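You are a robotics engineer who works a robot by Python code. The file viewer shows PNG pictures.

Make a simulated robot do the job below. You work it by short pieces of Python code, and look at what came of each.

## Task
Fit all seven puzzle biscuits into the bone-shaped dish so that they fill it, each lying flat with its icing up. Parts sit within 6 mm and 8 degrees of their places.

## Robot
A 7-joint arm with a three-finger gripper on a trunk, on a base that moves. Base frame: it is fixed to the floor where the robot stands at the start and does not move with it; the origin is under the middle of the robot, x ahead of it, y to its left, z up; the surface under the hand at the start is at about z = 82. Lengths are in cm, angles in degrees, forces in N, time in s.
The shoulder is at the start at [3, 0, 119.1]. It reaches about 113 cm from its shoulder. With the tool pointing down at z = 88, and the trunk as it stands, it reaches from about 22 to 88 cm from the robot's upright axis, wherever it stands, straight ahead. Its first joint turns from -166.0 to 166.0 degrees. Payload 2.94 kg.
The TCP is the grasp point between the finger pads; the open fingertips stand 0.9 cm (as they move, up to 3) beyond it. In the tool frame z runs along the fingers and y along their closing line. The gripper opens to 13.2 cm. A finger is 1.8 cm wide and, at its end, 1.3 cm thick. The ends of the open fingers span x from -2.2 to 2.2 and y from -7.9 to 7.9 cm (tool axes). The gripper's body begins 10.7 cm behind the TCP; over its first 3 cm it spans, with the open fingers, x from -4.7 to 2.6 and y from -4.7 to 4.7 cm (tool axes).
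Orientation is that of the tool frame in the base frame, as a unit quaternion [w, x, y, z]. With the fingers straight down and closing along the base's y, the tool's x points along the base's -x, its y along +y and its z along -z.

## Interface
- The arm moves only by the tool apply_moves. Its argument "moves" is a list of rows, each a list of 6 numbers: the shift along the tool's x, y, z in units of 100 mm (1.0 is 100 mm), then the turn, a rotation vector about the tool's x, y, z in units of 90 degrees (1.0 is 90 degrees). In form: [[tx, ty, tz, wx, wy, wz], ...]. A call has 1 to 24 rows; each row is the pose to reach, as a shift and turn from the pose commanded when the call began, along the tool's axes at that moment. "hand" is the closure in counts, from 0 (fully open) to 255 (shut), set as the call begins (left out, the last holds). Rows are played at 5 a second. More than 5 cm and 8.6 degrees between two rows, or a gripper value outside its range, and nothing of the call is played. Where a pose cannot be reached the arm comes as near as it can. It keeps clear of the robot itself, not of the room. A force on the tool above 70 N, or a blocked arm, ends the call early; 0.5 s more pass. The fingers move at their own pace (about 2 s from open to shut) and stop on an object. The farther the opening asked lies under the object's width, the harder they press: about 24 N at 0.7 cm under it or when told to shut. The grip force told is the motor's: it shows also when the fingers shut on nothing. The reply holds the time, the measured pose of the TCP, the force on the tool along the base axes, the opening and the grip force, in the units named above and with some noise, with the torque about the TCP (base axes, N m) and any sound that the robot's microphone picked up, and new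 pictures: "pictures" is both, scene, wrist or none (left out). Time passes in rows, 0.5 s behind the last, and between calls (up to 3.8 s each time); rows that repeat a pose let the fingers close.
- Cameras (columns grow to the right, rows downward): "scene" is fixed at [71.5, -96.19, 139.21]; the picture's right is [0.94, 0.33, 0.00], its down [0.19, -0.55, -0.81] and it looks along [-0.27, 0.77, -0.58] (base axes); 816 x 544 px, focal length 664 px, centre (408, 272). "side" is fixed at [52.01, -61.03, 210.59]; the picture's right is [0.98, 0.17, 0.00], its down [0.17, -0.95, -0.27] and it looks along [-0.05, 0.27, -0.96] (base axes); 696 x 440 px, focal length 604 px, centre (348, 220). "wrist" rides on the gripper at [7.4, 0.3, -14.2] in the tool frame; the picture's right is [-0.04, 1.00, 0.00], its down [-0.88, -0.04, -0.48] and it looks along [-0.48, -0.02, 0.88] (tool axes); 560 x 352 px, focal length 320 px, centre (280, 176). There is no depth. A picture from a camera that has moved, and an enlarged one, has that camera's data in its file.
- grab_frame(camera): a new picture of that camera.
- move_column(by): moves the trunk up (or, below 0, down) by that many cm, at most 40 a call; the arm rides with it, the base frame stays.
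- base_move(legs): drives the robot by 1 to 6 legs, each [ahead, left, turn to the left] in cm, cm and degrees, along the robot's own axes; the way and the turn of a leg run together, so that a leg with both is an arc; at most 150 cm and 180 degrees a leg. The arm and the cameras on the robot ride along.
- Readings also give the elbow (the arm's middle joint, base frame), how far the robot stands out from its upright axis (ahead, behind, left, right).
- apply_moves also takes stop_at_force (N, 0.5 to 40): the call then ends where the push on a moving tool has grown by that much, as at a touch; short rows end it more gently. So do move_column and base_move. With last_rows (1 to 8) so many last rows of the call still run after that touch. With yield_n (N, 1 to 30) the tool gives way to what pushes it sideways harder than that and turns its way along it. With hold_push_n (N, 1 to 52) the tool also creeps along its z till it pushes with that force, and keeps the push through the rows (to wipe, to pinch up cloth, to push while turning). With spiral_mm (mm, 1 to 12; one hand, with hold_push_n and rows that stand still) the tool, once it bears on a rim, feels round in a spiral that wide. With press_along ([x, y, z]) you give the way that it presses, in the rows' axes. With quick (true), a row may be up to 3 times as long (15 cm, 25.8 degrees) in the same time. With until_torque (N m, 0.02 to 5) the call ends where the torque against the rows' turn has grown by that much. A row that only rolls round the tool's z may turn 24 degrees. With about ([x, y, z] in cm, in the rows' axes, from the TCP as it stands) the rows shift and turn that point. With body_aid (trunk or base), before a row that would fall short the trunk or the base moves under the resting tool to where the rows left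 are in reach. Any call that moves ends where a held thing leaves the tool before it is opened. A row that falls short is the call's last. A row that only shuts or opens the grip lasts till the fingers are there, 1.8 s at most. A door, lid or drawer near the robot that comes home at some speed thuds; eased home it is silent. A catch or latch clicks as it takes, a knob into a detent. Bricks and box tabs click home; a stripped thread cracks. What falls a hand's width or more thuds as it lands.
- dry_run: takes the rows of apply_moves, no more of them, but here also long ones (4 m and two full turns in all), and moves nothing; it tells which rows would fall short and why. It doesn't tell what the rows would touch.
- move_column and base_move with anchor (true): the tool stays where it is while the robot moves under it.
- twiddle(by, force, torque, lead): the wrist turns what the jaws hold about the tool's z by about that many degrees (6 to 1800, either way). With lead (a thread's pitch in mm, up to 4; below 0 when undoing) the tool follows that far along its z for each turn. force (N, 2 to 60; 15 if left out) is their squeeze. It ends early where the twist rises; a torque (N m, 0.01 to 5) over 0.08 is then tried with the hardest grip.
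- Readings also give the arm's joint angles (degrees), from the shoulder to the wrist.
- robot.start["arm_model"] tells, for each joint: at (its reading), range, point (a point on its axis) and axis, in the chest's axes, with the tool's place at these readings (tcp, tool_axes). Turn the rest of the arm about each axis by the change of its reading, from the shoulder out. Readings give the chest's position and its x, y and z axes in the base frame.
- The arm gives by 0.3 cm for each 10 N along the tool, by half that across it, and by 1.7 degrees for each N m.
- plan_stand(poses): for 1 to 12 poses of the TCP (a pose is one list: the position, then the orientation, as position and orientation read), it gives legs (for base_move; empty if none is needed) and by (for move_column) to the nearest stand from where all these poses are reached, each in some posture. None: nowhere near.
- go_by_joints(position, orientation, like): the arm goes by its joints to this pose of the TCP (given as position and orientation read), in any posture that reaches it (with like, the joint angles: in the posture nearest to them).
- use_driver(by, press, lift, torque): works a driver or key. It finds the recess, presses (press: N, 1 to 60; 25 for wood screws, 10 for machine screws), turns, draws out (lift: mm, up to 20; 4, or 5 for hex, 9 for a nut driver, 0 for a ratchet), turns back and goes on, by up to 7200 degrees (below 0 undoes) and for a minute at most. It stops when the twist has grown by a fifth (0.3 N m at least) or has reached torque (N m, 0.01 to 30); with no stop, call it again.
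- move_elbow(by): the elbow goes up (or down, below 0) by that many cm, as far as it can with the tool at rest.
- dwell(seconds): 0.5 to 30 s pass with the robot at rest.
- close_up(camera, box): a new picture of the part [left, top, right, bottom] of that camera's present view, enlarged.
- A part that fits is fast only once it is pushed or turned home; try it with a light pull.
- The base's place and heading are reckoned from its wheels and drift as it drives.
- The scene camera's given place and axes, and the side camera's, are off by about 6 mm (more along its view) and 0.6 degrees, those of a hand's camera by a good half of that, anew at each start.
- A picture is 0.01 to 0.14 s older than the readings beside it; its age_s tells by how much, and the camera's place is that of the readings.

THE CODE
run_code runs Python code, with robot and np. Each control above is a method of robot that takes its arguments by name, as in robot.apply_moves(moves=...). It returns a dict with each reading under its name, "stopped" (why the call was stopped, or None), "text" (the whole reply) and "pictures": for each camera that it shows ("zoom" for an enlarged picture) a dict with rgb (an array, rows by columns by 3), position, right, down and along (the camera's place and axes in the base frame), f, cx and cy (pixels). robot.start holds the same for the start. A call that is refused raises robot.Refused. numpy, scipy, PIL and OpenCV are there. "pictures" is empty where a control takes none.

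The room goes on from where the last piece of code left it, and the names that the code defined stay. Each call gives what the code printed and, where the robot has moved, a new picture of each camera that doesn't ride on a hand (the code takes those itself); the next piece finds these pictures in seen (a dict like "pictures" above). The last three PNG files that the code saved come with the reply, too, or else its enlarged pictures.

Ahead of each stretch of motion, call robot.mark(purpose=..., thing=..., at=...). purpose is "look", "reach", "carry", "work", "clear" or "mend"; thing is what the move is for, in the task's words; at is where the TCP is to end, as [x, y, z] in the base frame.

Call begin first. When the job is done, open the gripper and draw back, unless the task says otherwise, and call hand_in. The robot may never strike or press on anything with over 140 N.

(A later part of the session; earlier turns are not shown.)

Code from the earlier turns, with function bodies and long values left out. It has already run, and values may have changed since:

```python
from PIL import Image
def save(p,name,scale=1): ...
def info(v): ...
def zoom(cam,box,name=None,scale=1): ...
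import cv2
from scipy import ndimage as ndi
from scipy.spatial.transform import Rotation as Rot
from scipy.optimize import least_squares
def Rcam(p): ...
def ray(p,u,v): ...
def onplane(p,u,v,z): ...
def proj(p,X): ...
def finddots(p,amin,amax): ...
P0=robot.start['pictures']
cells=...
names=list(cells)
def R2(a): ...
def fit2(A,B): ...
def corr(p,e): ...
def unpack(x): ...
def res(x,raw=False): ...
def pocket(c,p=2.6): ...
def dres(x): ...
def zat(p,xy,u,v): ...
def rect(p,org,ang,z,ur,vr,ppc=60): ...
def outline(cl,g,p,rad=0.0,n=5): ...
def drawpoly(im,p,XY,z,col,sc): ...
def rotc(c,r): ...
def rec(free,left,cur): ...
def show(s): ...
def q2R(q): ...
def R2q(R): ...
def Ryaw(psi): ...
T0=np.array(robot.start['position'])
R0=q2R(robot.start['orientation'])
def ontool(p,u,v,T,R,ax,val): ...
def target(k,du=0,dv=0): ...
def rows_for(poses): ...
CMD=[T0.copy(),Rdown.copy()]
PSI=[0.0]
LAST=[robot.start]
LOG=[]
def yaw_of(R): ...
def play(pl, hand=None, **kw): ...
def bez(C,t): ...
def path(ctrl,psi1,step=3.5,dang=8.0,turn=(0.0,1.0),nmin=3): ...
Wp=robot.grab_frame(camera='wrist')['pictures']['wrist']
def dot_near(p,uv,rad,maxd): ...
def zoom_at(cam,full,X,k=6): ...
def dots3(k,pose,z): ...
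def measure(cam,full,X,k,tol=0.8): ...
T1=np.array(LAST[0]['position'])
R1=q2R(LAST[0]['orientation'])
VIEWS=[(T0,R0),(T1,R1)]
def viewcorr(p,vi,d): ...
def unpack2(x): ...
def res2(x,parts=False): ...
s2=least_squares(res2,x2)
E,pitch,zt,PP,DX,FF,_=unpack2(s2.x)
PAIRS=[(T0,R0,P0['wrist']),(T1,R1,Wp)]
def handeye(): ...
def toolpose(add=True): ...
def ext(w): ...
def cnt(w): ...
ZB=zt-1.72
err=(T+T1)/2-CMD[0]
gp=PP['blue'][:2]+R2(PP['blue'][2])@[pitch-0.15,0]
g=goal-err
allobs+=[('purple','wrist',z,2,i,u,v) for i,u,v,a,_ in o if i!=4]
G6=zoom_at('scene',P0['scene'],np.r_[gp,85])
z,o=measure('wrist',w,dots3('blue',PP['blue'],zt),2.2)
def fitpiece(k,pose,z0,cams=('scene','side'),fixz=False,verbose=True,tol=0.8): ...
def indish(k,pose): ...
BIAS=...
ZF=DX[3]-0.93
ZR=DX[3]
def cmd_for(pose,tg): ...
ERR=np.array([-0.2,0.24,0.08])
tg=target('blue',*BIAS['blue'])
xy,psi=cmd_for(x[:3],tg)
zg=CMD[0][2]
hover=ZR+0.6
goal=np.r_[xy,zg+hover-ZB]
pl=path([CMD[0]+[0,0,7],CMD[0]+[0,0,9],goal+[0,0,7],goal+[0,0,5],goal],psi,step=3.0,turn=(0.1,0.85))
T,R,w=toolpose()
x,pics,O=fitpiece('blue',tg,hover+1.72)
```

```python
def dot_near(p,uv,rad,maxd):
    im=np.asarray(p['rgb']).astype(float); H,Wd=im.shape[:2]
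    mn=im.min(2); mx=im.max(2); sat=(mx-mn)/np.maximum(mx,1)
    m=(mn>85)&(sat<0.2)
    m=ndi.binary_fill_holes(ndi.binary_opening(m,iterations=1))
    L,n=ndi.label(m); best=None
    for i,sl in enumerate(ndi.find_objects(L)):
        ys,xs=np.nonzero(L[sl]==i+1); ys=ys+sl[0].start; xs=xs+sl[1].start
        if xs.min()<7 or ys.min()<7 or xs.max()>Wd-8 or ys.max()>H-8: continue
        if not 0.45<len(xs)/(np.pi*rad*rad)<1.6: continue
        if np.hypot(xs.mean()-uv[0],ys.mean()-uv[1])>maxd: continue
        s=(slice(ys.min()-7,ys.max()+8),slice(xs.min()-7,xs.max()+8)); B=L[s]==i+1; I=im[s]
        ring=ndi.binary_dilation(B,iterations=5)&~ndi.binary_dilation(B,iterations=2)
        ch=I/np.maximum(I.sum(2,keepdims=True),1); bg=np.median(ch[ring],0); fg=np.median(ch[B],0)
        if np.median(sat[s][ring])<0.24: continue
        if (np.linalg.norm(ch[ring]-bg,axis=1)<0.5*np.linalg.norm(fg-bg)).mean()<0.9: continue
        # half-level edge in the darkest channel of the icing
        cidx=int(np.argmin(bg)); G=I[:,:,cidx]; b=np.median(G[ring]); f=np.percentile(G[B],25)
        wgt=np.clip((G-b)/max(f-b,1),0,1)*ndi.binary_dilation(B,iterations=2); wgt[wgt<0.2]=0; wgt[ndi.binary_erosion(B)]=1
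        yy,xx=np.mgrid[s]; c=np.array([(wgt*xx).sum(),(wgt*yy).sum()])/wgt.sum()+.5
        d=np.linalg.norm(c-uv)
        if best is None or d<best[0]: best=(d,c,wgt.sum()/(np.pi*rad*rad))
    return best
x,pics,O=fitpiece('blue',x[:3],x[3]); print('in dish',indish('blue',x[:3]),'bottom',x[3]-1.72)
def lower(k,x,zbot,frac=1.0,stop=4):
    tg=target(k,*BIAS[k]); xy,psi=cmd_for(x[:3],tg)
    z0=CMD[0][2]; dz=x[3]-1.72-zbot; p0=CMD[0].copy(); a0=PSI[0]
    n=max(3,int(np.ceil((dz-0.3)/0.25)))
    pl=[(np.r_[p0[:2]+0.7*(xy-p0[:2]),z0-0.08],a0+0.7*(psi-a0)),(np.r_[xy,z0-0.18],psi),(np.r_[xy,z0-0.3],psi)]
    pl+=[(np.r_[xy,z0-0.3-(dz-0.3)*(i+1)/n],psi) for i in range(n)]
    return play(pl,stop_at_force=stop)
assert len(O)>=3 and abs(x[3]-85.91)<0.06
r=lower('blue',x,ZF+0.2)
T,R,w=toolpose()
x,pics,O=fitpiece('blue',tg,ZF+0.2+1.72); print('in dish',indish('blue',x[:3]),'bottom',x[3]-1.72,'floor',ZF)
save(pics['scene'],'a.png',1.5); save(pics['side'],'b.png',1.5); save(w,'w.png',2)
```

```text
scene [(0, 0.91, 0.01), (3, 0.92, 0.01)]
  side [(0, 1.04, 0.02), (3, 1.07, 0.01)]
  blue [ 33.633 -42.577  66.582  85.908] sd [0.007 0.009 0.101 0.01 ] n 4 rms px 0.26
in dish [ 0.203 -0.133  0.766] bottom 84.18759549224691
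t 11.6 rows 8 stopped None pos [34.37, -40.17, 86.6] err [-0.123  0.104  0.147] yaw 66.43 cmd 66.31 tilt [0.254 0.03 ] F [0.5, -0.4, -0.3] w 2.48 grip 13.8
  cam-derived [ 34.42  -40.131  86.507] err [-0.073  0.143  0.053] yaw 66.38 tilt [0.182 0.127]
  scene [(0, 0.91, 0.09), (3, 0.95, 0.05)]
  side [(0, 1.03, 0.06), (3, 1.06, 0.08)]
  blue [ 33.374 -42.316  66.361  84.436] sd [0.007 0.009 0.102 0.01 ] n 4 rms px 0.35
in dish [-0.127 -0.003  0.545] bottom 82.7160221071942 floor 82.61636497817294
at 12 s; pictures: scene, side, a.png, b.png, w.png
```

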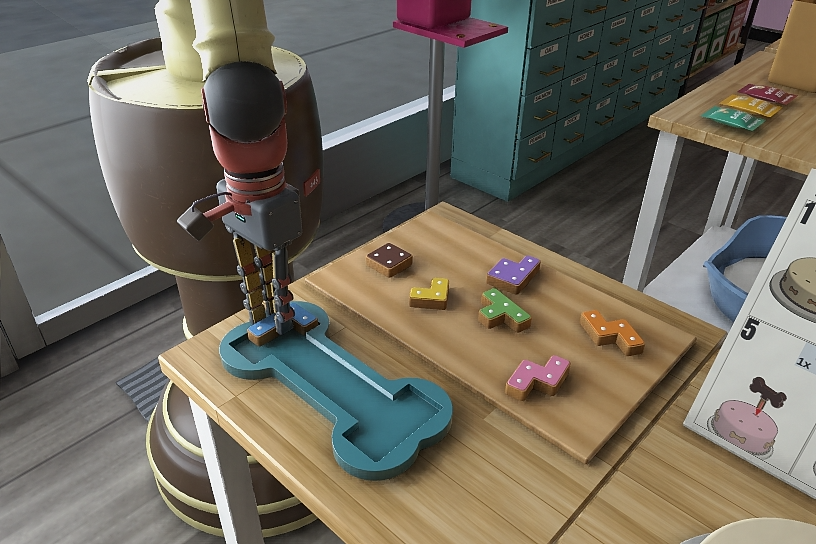

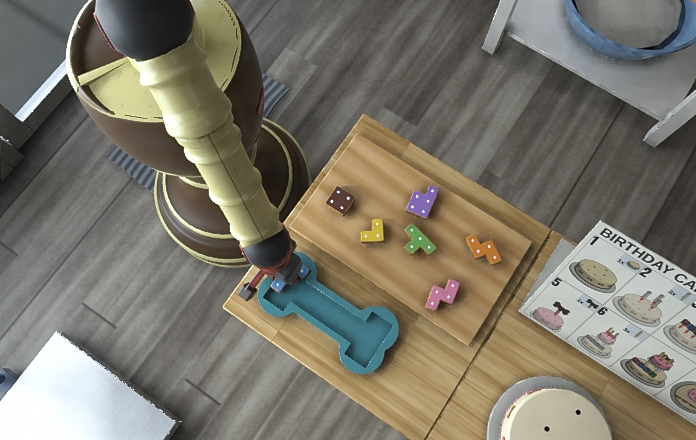

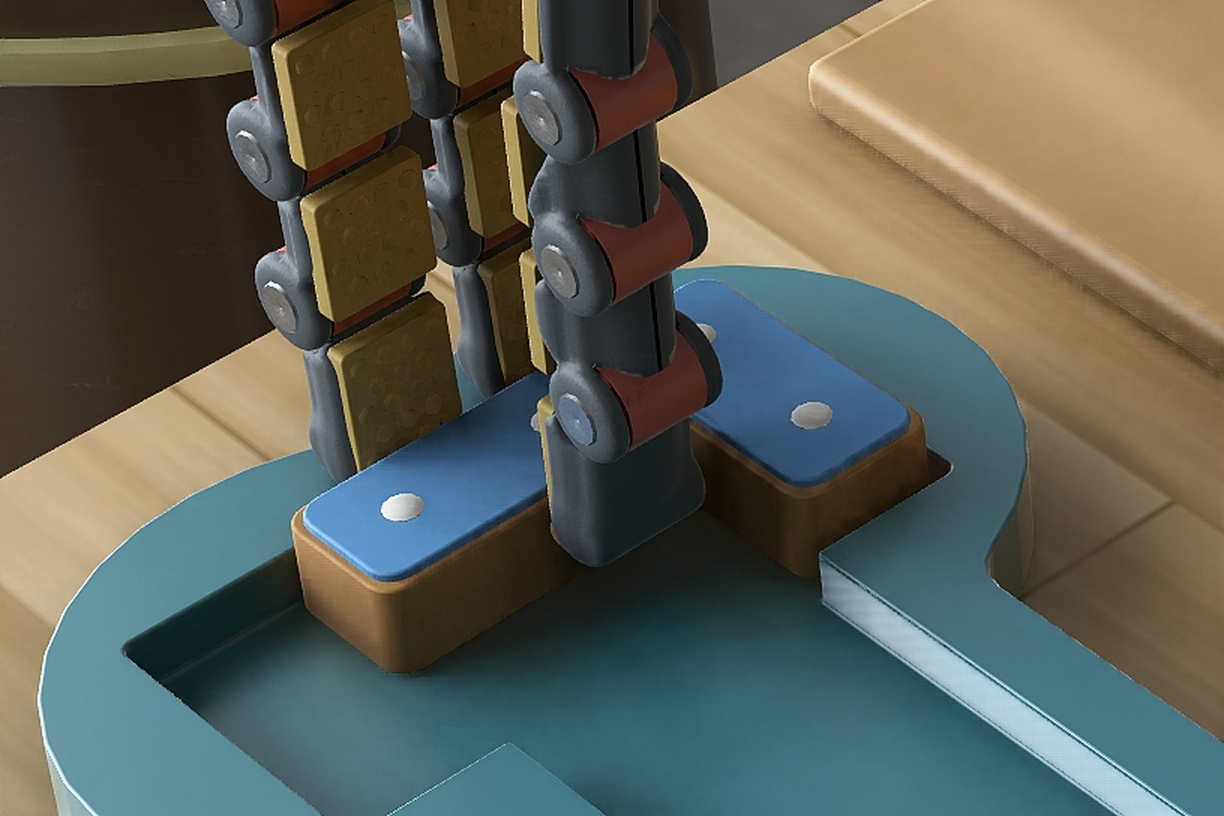

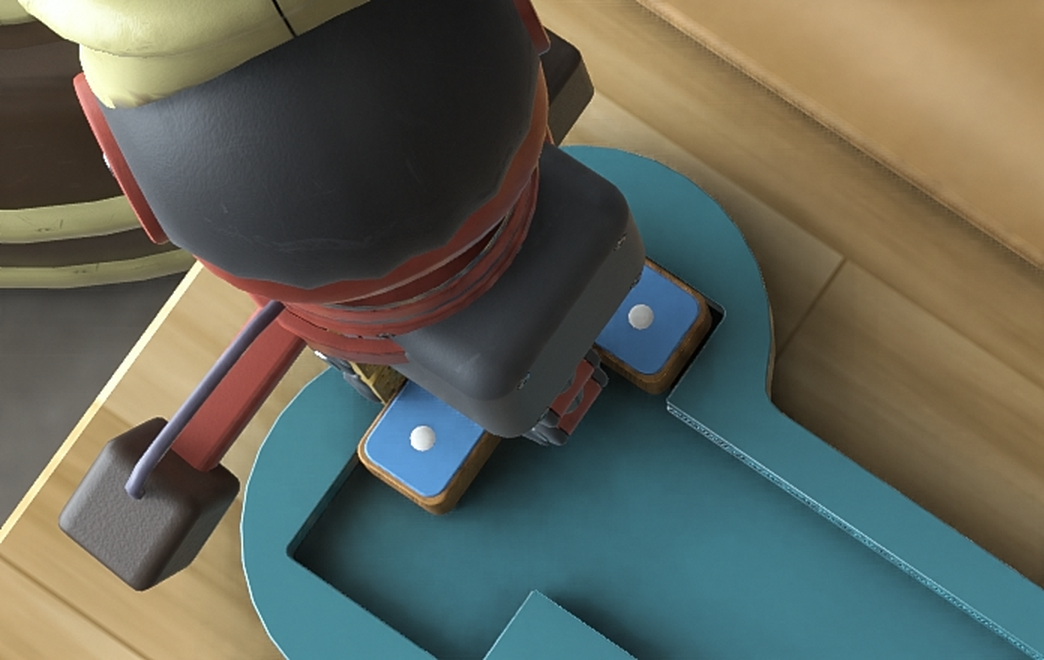

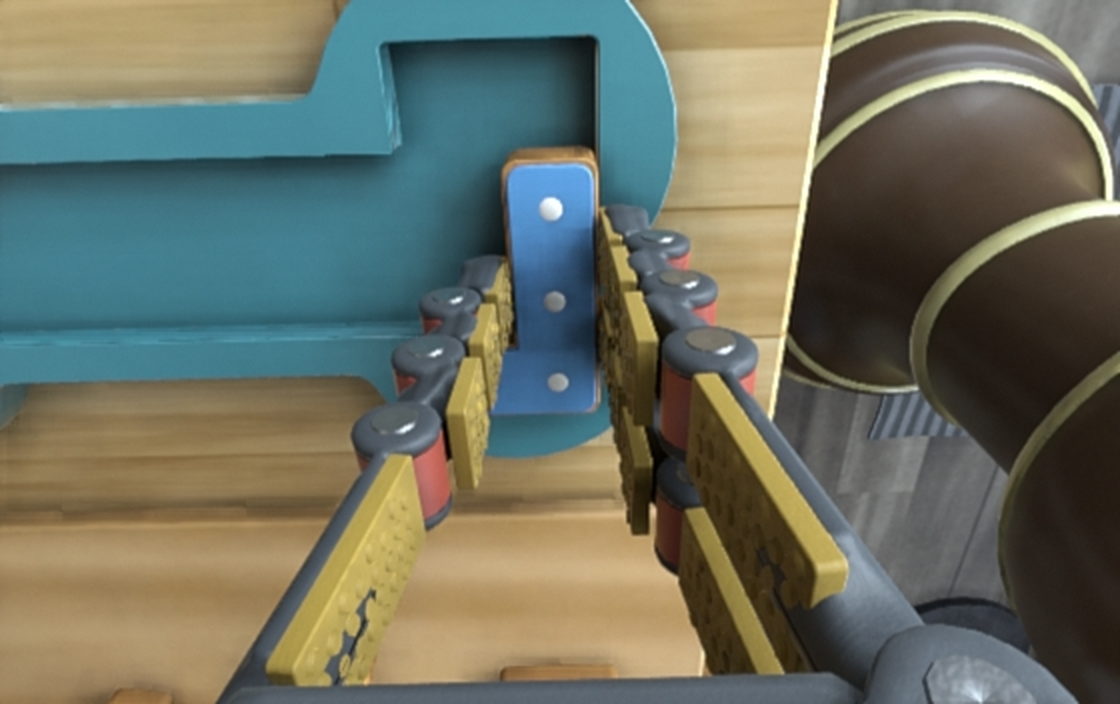

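```python
def path(ctrl,psi1,step=3.5,dang=8.4,turn=(0.0,1.0),nmin=3,ein=2.7,eout=3.0):
    C=[CMD[0]]+list(ctrl); ts=np.linspace(0,1,400)
    P=np.array([bez(C,t) for t in ts])
    s=np.r_[0,np.cumsum(np.linalg.norm(np.diff(P,axis=0),axis=1))]; s/=max(s[-1],1e-9)
    A=PSI[0]+(psi1-PSI[0])*np.clip((s-turn[0])/(turn[1]-turn[0]),0,1)
    c=np.r_[0,np.cumsum(np.maximum(np.linalg.norm(np.diff(P,axis=0),axis=1)/step,abs(np.diff(A))/dang))]
    n=nmin
    while True:
        w=np.minimum(1,np.minimum((np.arange(n)+0.7)/ein,(n-np.arange(n)-0.5)/eout))
        if w.sum()>=c[-1]: break
        n+=1
    cc=np.cumsum(w)/w.sum()*c[-1]
    assert n<=24,n
    return [(np.array([np.interp(x,c,P[:,i]) for i in range(3)]),float(np.interp(x,c,A))) for x in cc]
# grasp point in the biscuit's frame, hand yaw relative to the biscuit
GR={'yellow':([pitch/2,0.45],-90),'purple':([pitch/2,0.75*pitch],-90),'brown':([pitch/2,-pitch/2],-90),
    'pink':([pitch+0.4,-pitch/2],-180),'orange':([pitch+0.4,pitch/2],0),'green':([pitch,-pitch/2],0)}
def grasp(k,pose=None):
    pose=PP[k] if pose is None else pose
    return np.r_[pose[:2]+R2(pose[2])@GR[k][0],ZB+0.87+ext(5.05)],pose[2]+GR[k][1]
# plan check: finger footprints at the pick (open 7.2) and the place (open 6.0)
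im=np.full((900,1100,3),255,np.uint8)
def px(XY): return np.round(np.c_[(XY[:,0]-27)*19,(-10-XY[:,1])*19]).astype(np.int32)
col={'blue':(60,130,220),'yellow':(220,190,0),'pink':(230,120,180),'purple':(130,80,200),'brown':(90,50,40),'orange':(240,130,20),'green':(60,170,60)}
cv2.polylines(im,[px(pocket(DX[4],pitch)@R2(DX[2]).T+DX[:2])],True,(0,0,0),1)
for k in names:
    for pose in (PP[k],target(k)): cv2.fillPoly(im,[px(outline(cells[k],.08,pitch,.35)@R2(pose[2]).T+pose[:2])],tuple(int(128+c/2) for c in col[k]))
for k in GR:
    for pose,wd in ((PP[k],7.2),(target(k),6.0)):
        g,a=grasp(k,pose); Rr=Ryaw(a)[:2,:2]
        for x0,x1,s in ((-1,1,-1),(.3,2.3,1),(-2.3,-.3,1)):
            F=np.array([(x0,s*wd/2),(x1,s*wd/2),(x1,s*(wd/2+1.3)),(x0,s*(wd/2+1.3))])@Rr.T+g[:2]
            cv2.polylines(im,[px(F)],True,col[k],2)
    print(k,grasp(k),grasp(k,target(k)))
Image.fromarray(im).save('plan.png')
ERR=np.array([-0.13,0.17,0.1])
def release(k,wd):
    robot.mark(purpose='clear',thing=k+' puzzle biscuit',at=(CMD[0]+ERR).tolist())
    return play([(CMD[0],PSI[0])],hand=cnt(wd))
def reach(k,above=2.2):
    g,a=grasp(k); goal=g-ERR+[0,0,above]
    pl=path([CMD[0]+[0,0,7],CMD[0]+[0,0,8],goal+[0,0,5],goal+[0,0,4],goal],a,step=3.2,turn=(0.1,0.95))
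    robot.mark(purpose='reach',thing=k+' puzzle biscuit',at=g.tolist())
    return play(pl,hand=cnt(7.2))
release('blue',3.4)
r=reach('yellow')
T,R,w=toolpose()
PL={}
x,pics,O=fitpiece('blue',tg,ZF+1.72); print('in dish',indish('blue',x[:3]),'bottom',x[3]-1.72,'floor',ZF); PL['blue']=x
save(pics['scene'],'a.png',1.5); save(w,'w.png',2)
```

```text
yellow (array([ 51.119, -28.128,  86.595]), np.float64(-77.86901554039807)) (array([ 33.771, -44.838,  86.595]), np.float64(-114.18438961258961))
purple (array([ 60.6  , -19.069,  86.595]), np.float64(-104.41913289523761)) (array([ 52.476, -52.308,  86.595]), np.float64(-24.184389612589612))
brown (array([ 43.034, -21.752,  86.595]), np.float64(-113.345325297342)) (array([ 55.195, -47.836,  86.595]), np.float64(-114.18438961258961))
pink (array([ 67.937, -38.102,  86.595]), np.float64(-103.29423267293376)) (array([ 39.1  , -43.454,  86.595]), np.float64(-204.18438961258963))
orange (array([ 75.411, -27.67 ,  86.595]), np.float64(-55.91700077634621)) (array([ 48.575, -47.71 ,  86.595]), np.float64(-24.184389612589616))
green (array([ 60.774, -28.431,  86.595]), np.float64(-36.96793351844896)) (array([ 43.472, -45.418,  86.595]), np.float64(-24.184389612589616))
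t 12.6 rows 1 stopped None pos [34.34, -40.22, 86.65] err [-0.153  0.054  0.197] yaw 66.43 cmd 66.31 tilt [0.254 0.03 ] F [0.9, -0.7, 0.2] w 3.39 grip 0.0
t 17.4 rows 22 stopped None pos [51.16, -28.14, 88.88] err [-0.089  0.158  0.185] yaw -77.98 cmd -77.87 tilt [-0.089  0.072] F [-0.5, 0.4, 0.0] w 7.19 grip 0.1
  cam-derived [ 51.088 -28.194  88.896] err [-0.161  0.105  0.201] yaw -77.96 tilt [-0.218 -0.   ]
  scene [(0, 0.92, 0.11), (1, 0.92, 0.12), (2, 0.92, 0.13), (3, 0.92, 0.12)]
  side [(0, 1.03, 0.12), (1, 1.03, 0.13), (2, 1.04, 0.14), (3, 1.04, 0.13)]
  blue [ 33.332 -42.359  66.203  84.359] sd [0.006 0.006 0.081 0.007] n 8 rms px 0.12
in dish [-0.14  -0.061  0.388] bottom 82.63946837568882 floor 82.61636497817294
at 17 s; pictures: scene, side, plan.png, a.png, w.png
```

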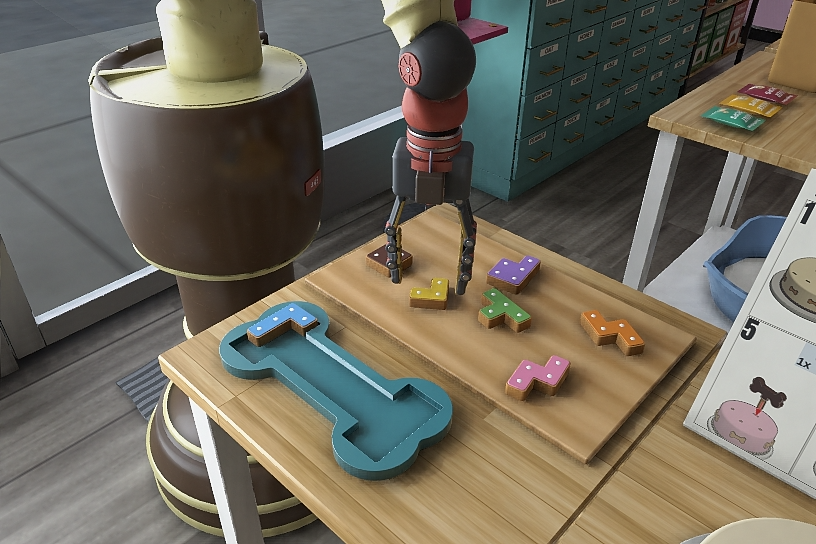

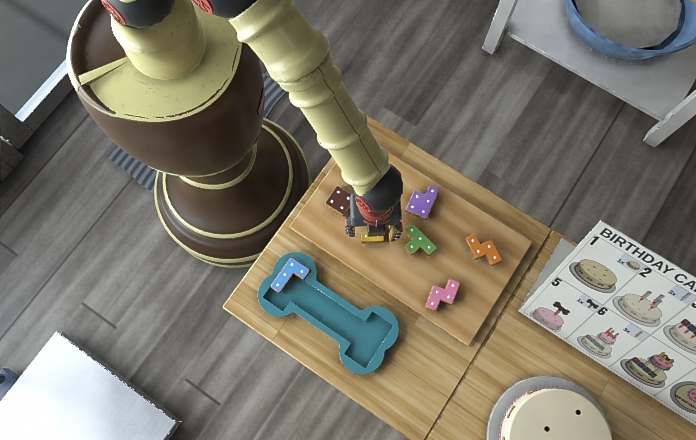

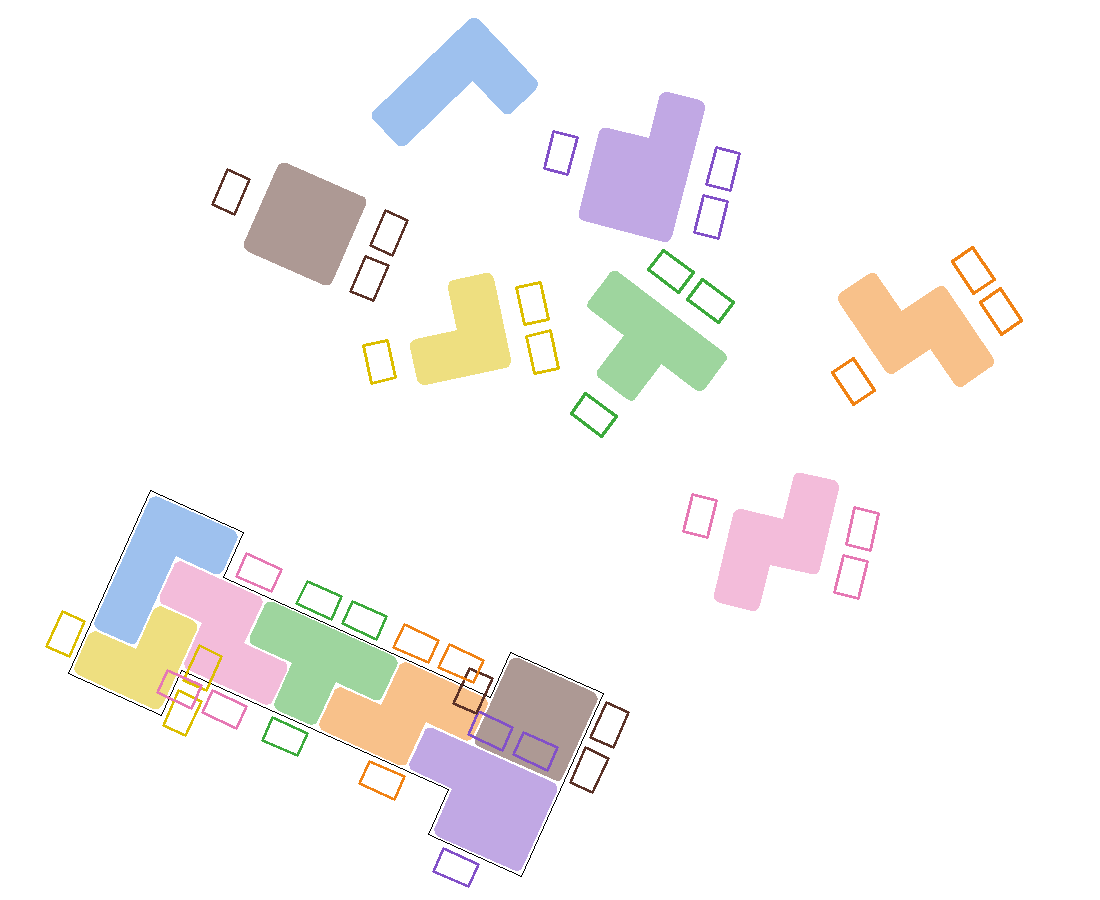

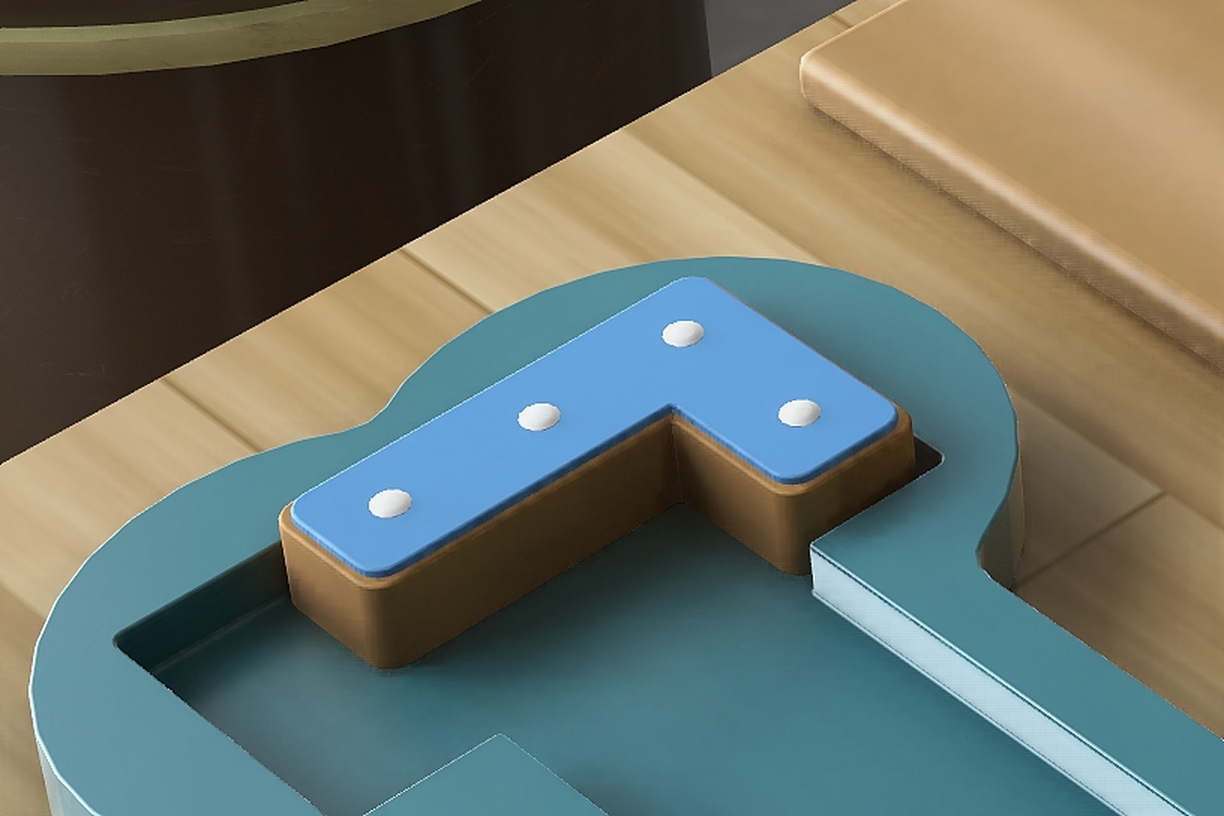

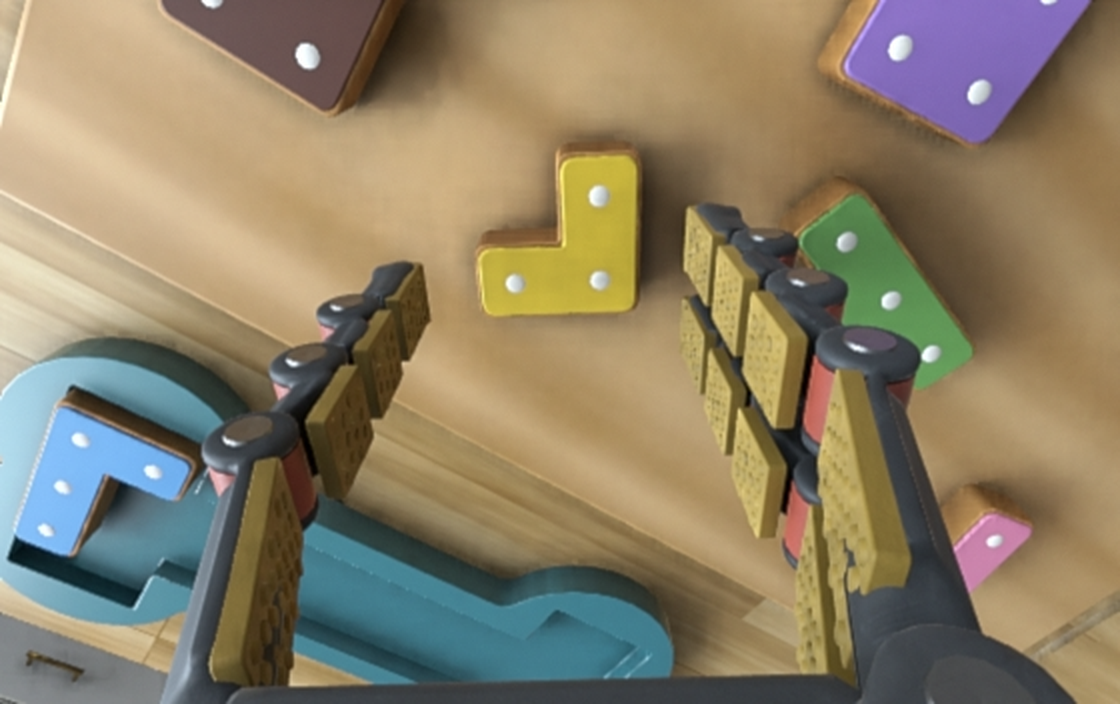

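```python
ZF=PL['blue'][3]-1.72
GR['yellow']=([pitch/2,0.18],-90); GR['orange']=([pitch+0.18,pitch/2],0); GR['pink']=([pitch+1.15,-pitch/2],-180)
def pick(k,T):
    global ERR
    ERR=(T+np.array(LAST[0]['position']))/2-CMD[0]
    g,a=grasp(k); c=g-ERR
    play(path([c+[0,0,1.6],c],a,step=1.3))
    r=play([(CMD[0],PSI[0])],hand=cnt(4.55))
    T,R,w=toolpose()
    x,pics,O=fitpiece(k,PP[k],zt,fixz=True)
    save(pics['scene'],'a.png',1.2)
    z,o=measure('wrist',w,dots3(k,x[:3],zt),2.0); print(np.array(o)); save(z,'w.png',1.8)
    return x,(z,o)
xg,WG=pick('yellow',T); print(xg[:3]-PP['yellow'])
```

```text
t 19.4 rows 5 stopped None pos [51.13, -28.25, 86.51] err [-0.17   0.274  0.108] yaw -77.82 cmd -77.87 tilt [-0.089  0.072] F [1.3, 0.4, -0.6] w 7.19 grip 0.0
t 20.8 rows 1 stopped None pos [51.15, -28.27, 86.54] err [-0.15   0.254  0.138] yaw -77.82 cmd -77.87 tilt [-0.268  0.216] F [-0.2, 0.8, -1.2] w 5.04 grip 14.1
  cam-derived [ 51.186 -28.309  86.536] err [-0.114  0.215  0.135] yaw -77.86 tilt [-0.223  0.234]
  scene [(0, 0.89, 0.03), (1, 0.88, 0.04), (2, 0.88, 0.04)]
  side []
  yellow [ 49.909 -28.858  12.109  84.667] sd [0.005 0.008 0.159 0.003] n 3 rms px 0.17
[[  0.    218.945 206.826   1.08    0.03 ]
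 [  1.    312.822 203.311   1.07    0.04 ]
 [  2.    312.247 109.939   1.08    0.04 ]]
[-0.035 -0.017 -0.022]
at 21 s; pictures: scene, side, a.png, w.png
```

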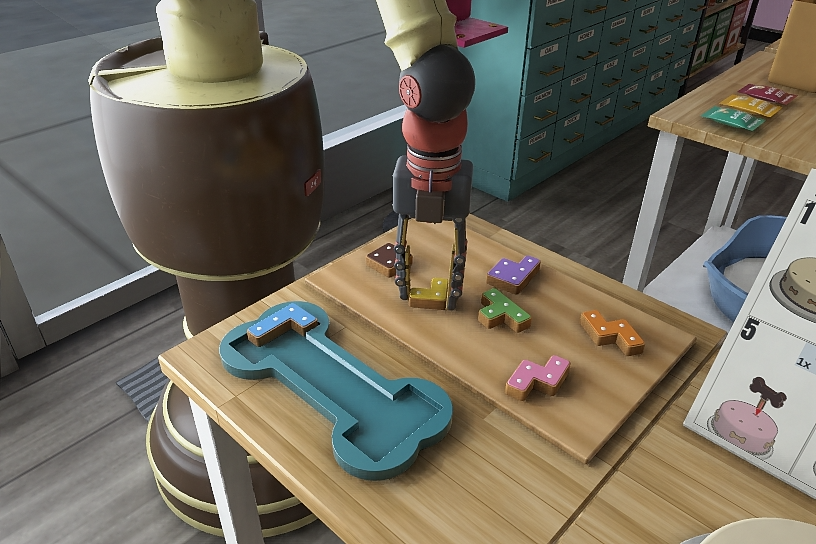

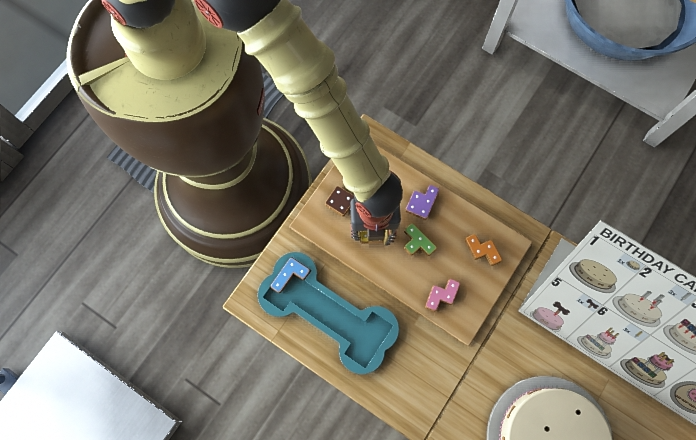

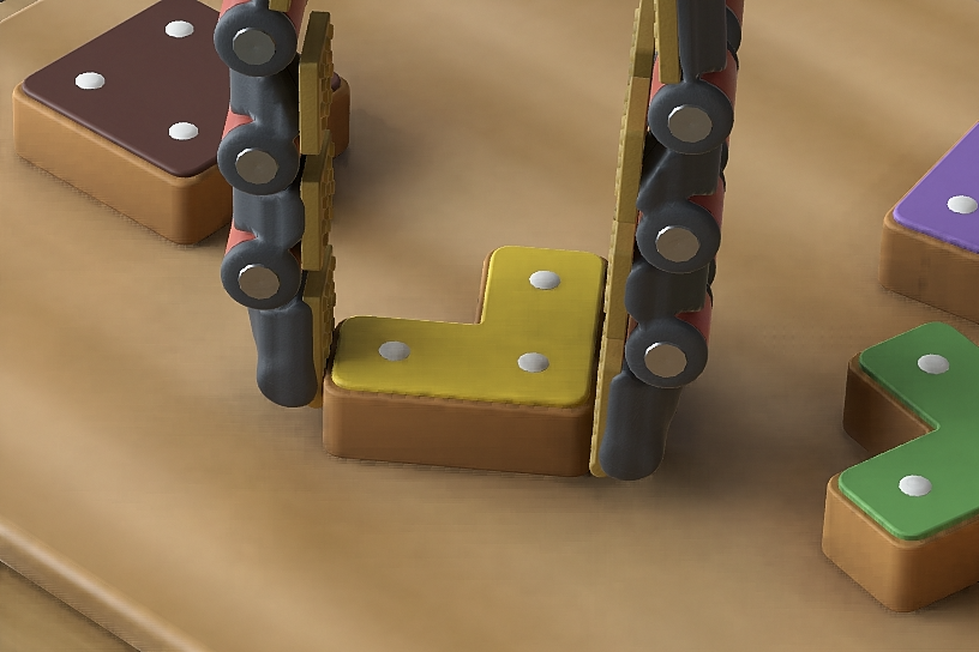

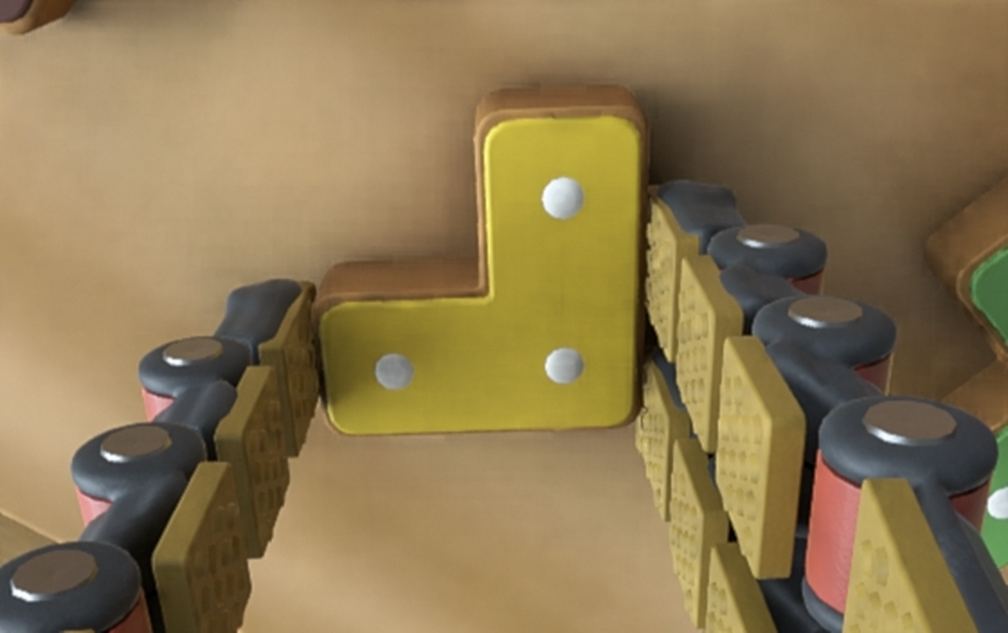

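```python
BIAS['yellow']=(-0.02,-0.035)
HOV=ZF+1.72+0.4
def carry(k,x,dpsi=None,step=3.0):
    tg=target(k,*BIAS[k]); xy,psi=cmd_for(x[:3],tg); zg=CMD[0][2]
    goal=np.r_[xy,zg+HOV-ZB]; print(goal,psi)
    pl=path([CMD[0]+[0,0,7],CMD[0]+[0,0,7],goal+[0,0,5],goal+[0,0,4],goal],psi,step=step,dang=7.5,turn=(0.1,0.9))
    robot.mark(purpose='carry',thing=k+' puzzle biscuit',at=(np.r_[xy,zg+ZF-ZB+0.2]+ERR).tolist())
    play(pl)
    return tg
tg=carry('yellow',xg)
T,R,w=toolpose()
x,pics,O=fitpiece('yellow',tg,HOV+1.72); print('in dish',indish('yellow',x[:3]),'bottom',x[3]-1.72)
save(pics['scene'],'a.png',1.5); save(pics['side'],'b.png',1.2); save(w,'w.png',2)
```

```text
[ 33.79  -45.246  88.214] -114.1620932498395
t 23.8 rows 13 stopped None pos [33.88, -45.07, 88.31] err [0.09  0.176 0.096] yaw -114.24 cmd -114.16 tilt [-0.062  0.096] F [0.2, 0.3, 0.5] w 5.04 grip 14.3
  cam-derived [ 33.839 -45.266  88.413] err [ 0.049 -0.021  0.199] yaw -114.27 tilt [-0.042  0.011]
  scene [(0, 0.9, 0.15)]
  side []
  yellow [ 32.528 -44.906 -24.184  86.473] sd [0.109 0.146 3.    0.148] n 1 rms px 0.0
in dish [ 0.193 -0.122  0.   ] bottom 84.75314379629309
at 24 s; pictures: scene, side, a.png, b.png, w.png
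```

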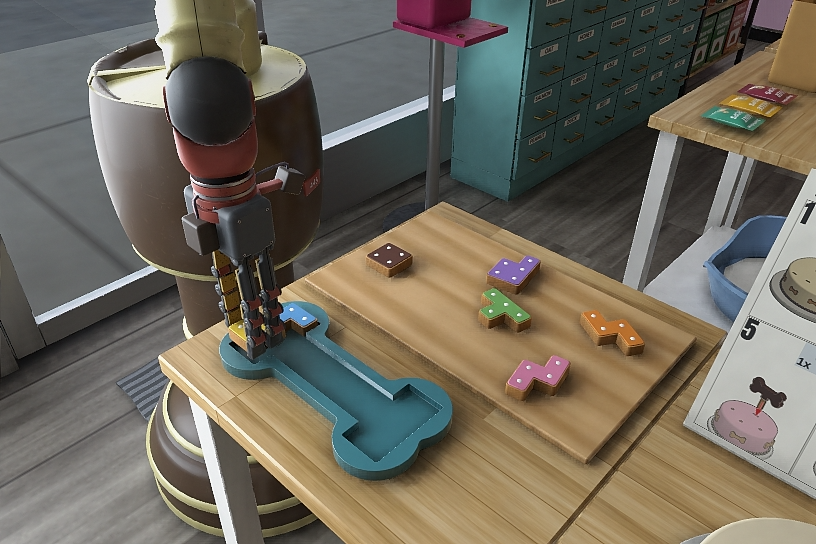

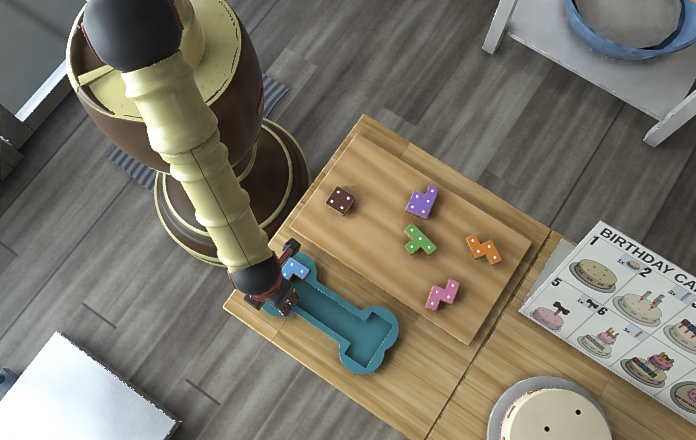

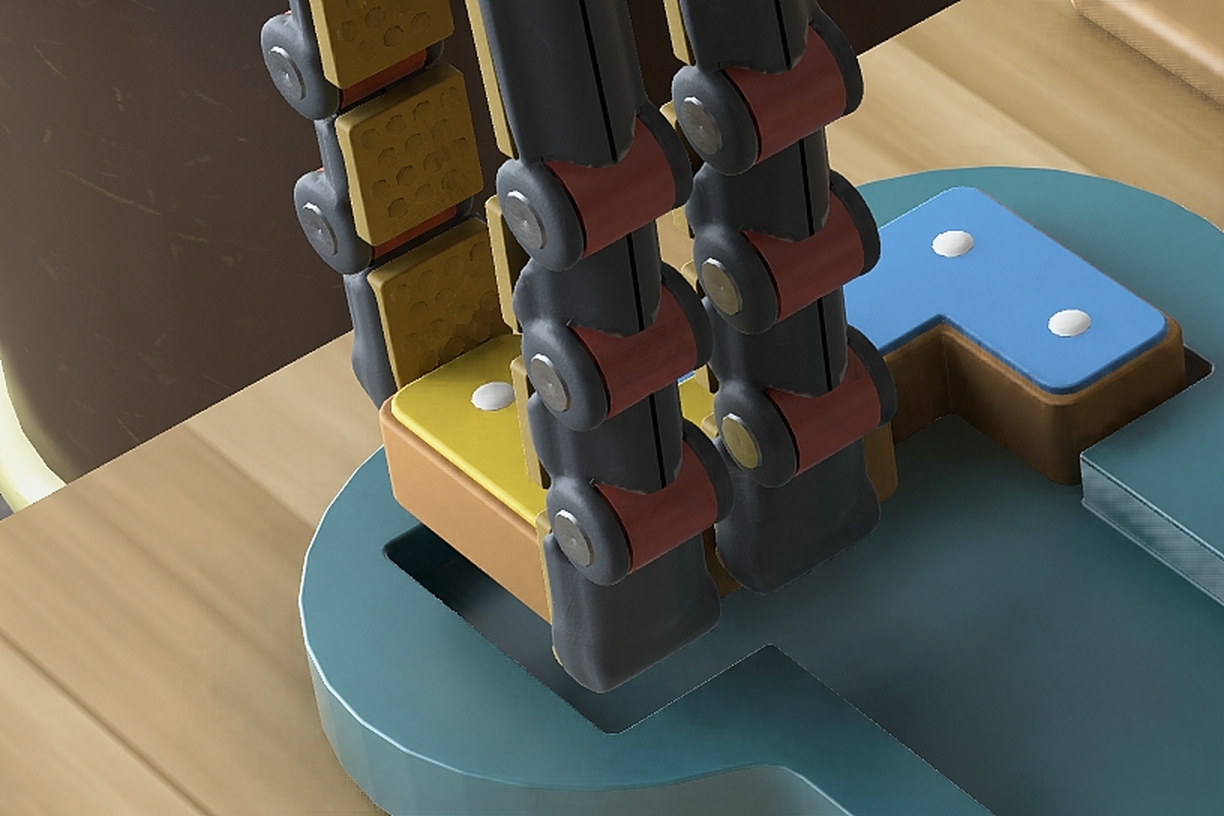

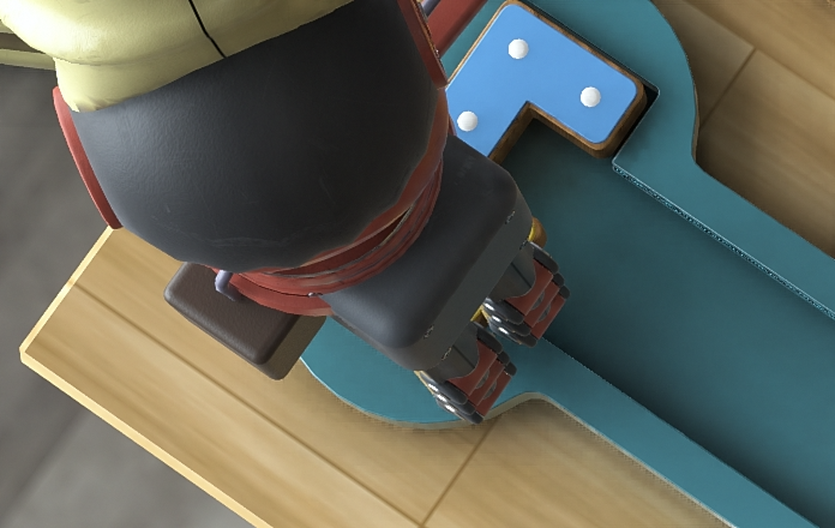

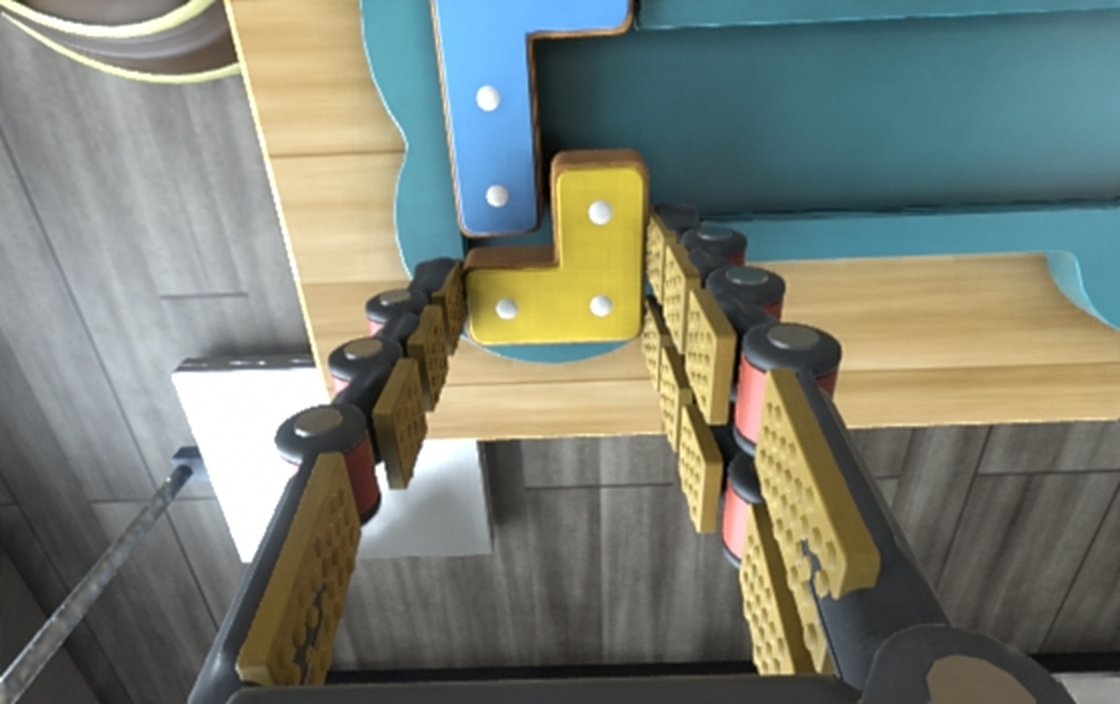

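```python
def fitheld(k,pose,z0,w,T,R):
    x,pics,O=fitpiece(k,pose,z0,verbose=False)
    WO=[]
    z,o=measure('wrist',w,dots3(k,x[:3],x[3]),2.0); pics['wrist']=z
    WO+=[(None,corr(z,E['wrist']),i,u,v) for i,u,v,a,_ in o if a>0.92]
    for q,xq in PL.items():
        if q==k: continue
        X=dots3(q,xq[:3],xq[3]); uv=proj(corr(w,E['wrist']),X)
        vis=[i for i in range(len(X)) if 6<uv[i,0]<554 and 6<uv[i,1]<340]
        if not vis: continue
        z,o=measure('wrist',w,X[vis],2.0,0.45)
        WO+=[(X[vis[i]],corr(z,E['wrist']),i,u,v) for i,u,v,a,_ in o if a>0.92]
    VIEWS.append((T,R)); vi=len(VIEWS)-1
    def f(p):
        X=dots3(k,p[:3],p[3]); c=X.mean(0); X[:,2]+=np.radians(p[10])*(X[:,0]-c[0])+np.radians(p[11])*(X[:,1]-c[1])
        r=[(proj(c_,X[i])[0]-[u,v])/0.3 for c_,i,u,v,_ in O]
        r+=[(proj(viewcorr(c_,vi,p[4:10]),X[i] if Y is None else Y)[0]-[u,v])/0.3 for Y,c_,i,u,v in WO]
        return np.concatenate(r+[p[4:7]/0.12,p[7:10]/0.22,p[10:12]/0.5,[(p[3]-z0)/0.12]])
    s=least_squares(f,np.r_[x,np.zeros(8)]); sd=np.sqrt(np.diag(np.linalg.inv(s.jac.T@s.jac)))
    print(' fixed',[(o[4],o[1]) for o in O],'wrist held',sum(o[0] is None for o in WO),'ref',sum(o[0] is not None for o in WO),'rms',round(float(np.sqrt(np.mean(s.fun[:-9]**2)))*0.3,2))
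    print(' ',s.x,'\n  sd',sd[:4]); print('  in dish',indish(k,s.x[:3]),'bottom over floor',round(s.x[3]-1.72-ZF,3))
    return s.x[:4],pics
x,pics=fitheld('yellow',tg,HOV+1.72,w,T,R)
for c,a,r in LOG: print(c,round(a,2),r['joint angles'],r['chest position'])
```

```text
fixed [('scene', 0)] wrist held 3 ref 2 rms 0.1
  [ 32.472 -44.833 -24.099  86.394  -0.017   0.141  -0.128   0.076  -0.006   0.064  -0.162  -0.162] 
  sd [0.011 0.012 0.227 0.019]
  in dish [ 0.111 -0.075  0.085] bottom over floor 2.034
[ 49.699 -14.418  90.5  ] 43.5 [17.1, 13.8, 35.7, 102.1, 0.3, 28.4, -61.1] [0.61, -0.02, 118.97]
[ 50.043 -14.598  86.625] 43.48 [17.2, 17.9, 37.6, 99.9, 0.4, 24.7, -61.2] [0.64, -0.03, 118.97]
[ 50.043 -14.598  86.625] 43.48 [16.9, 17.8, 37.6, 100.0, -0.6, 24.5, -60.0] [0.64, -0.04, 118.97]
[ 34.667 -40.531  87.825] 67.08 [51.9, 18.8, 36.2, 97.2, -0.6, 27.6, -118.3] [0.34, -0.22, 119.07]
[ 34.493 -40.274  86.453] 66.31 [52.2, 19.8, 37.0, 97.0, 0.4, 25.9, -119.0] [0.35, -0.23, 119.07]
[ 34.493 -40.274  86.453] 66.31 [52.2, 19.9, 37.0, 96.9, 0.4, 26.0, -119.0] [0.34, -0.22, 119.07]
[ 51.249 -28.298  88.695] -77.87 [30.5, 22.7, 33.8, 90.8, 0.1, 32.5, 47.3] [0.46, -0.1, 118.99]
[ 51.3   -28.524  86.402] -77.87 [30.6, 24.9, 34.7, 89.7, 0.2, 30.6, 47.1] [0.47, -0.12, 118.99]
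[ 51.3   -28.524  86.402] -77.87 [30.6, 25.0, 34.6, 89.6, 0.2, 30.9, 47.0] [0.48, -0.13, 118.99]
[ 33.79  -45.246  88.214] -114.16 [55.8, 21.9, 34.9, 92.0, 0.1, 31.1, 58.3] [0.29, -0.33, 119.02]
at 24 s; pictures: 095_zoom.png, 096_zoom.png, 097_zoom.png
```

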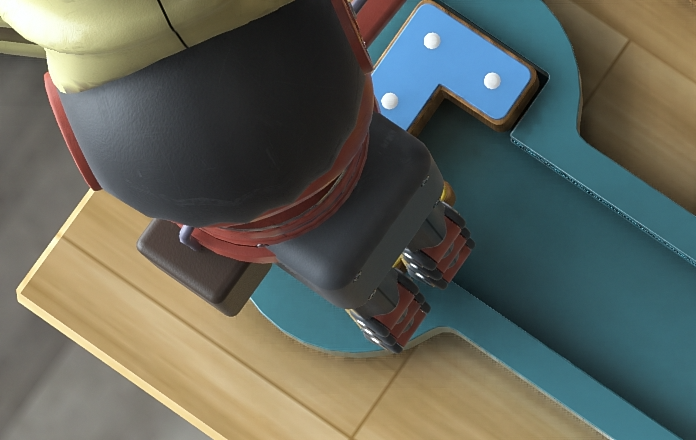

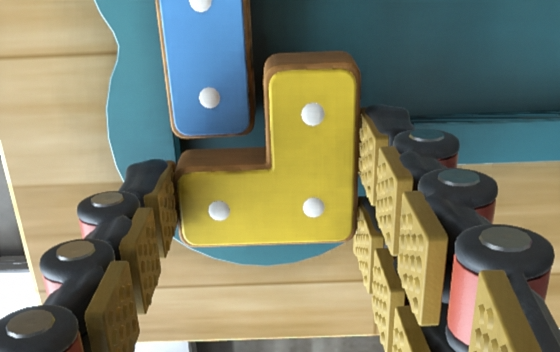

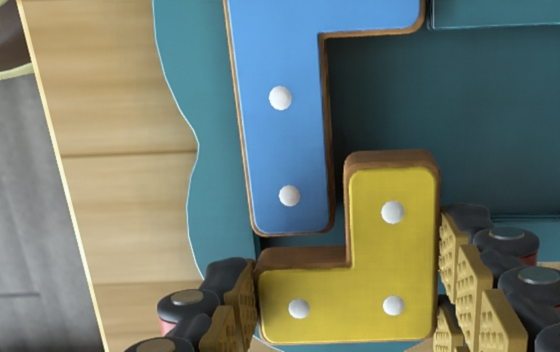

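```python
BIAS['yellow']=(0.005,-0.03)
r=lower('yellow',x,ZF+0.25)
T,R,w=toolpose()
x,pics=fitheld('yellow',tg,ZF+0.25+1.72,w,T,R)
save(pics['scene'],'a.png',1.2); save(pics['wrist'],'w.png',1.8)
```

```text
t 26.1 rows 9 stopped None pos [33.5, -44.89, 86.77] err [-0.211  0.27   0.34 ] yaw -114.24 cmd -114.25 tilt [ 0.062 -0.096] F [1.3, -1.1, 0.6] w 5.04 grip 13.9
  cam-derived [ 33.626 -45.009  86.665] err [-0.085  0.151  0.235] yaw -114.17 tilt [0.059 0.015]
 fixed [('scene', 0)] wrist held 3 ref 2 rms 0.1
  [ 32.231 -44.679 -24.115  84.781  -0.06    0.049   0.014   0.027  -0.027  -0.038  -0.285  -0.117] 
  sd [0.009 0.01  0.23  0.018]
  in dish [-0.172 -0.034  0.069] bottom over floor 0.421
at 26 s; pictures: scene, side, a.png, w.png
```

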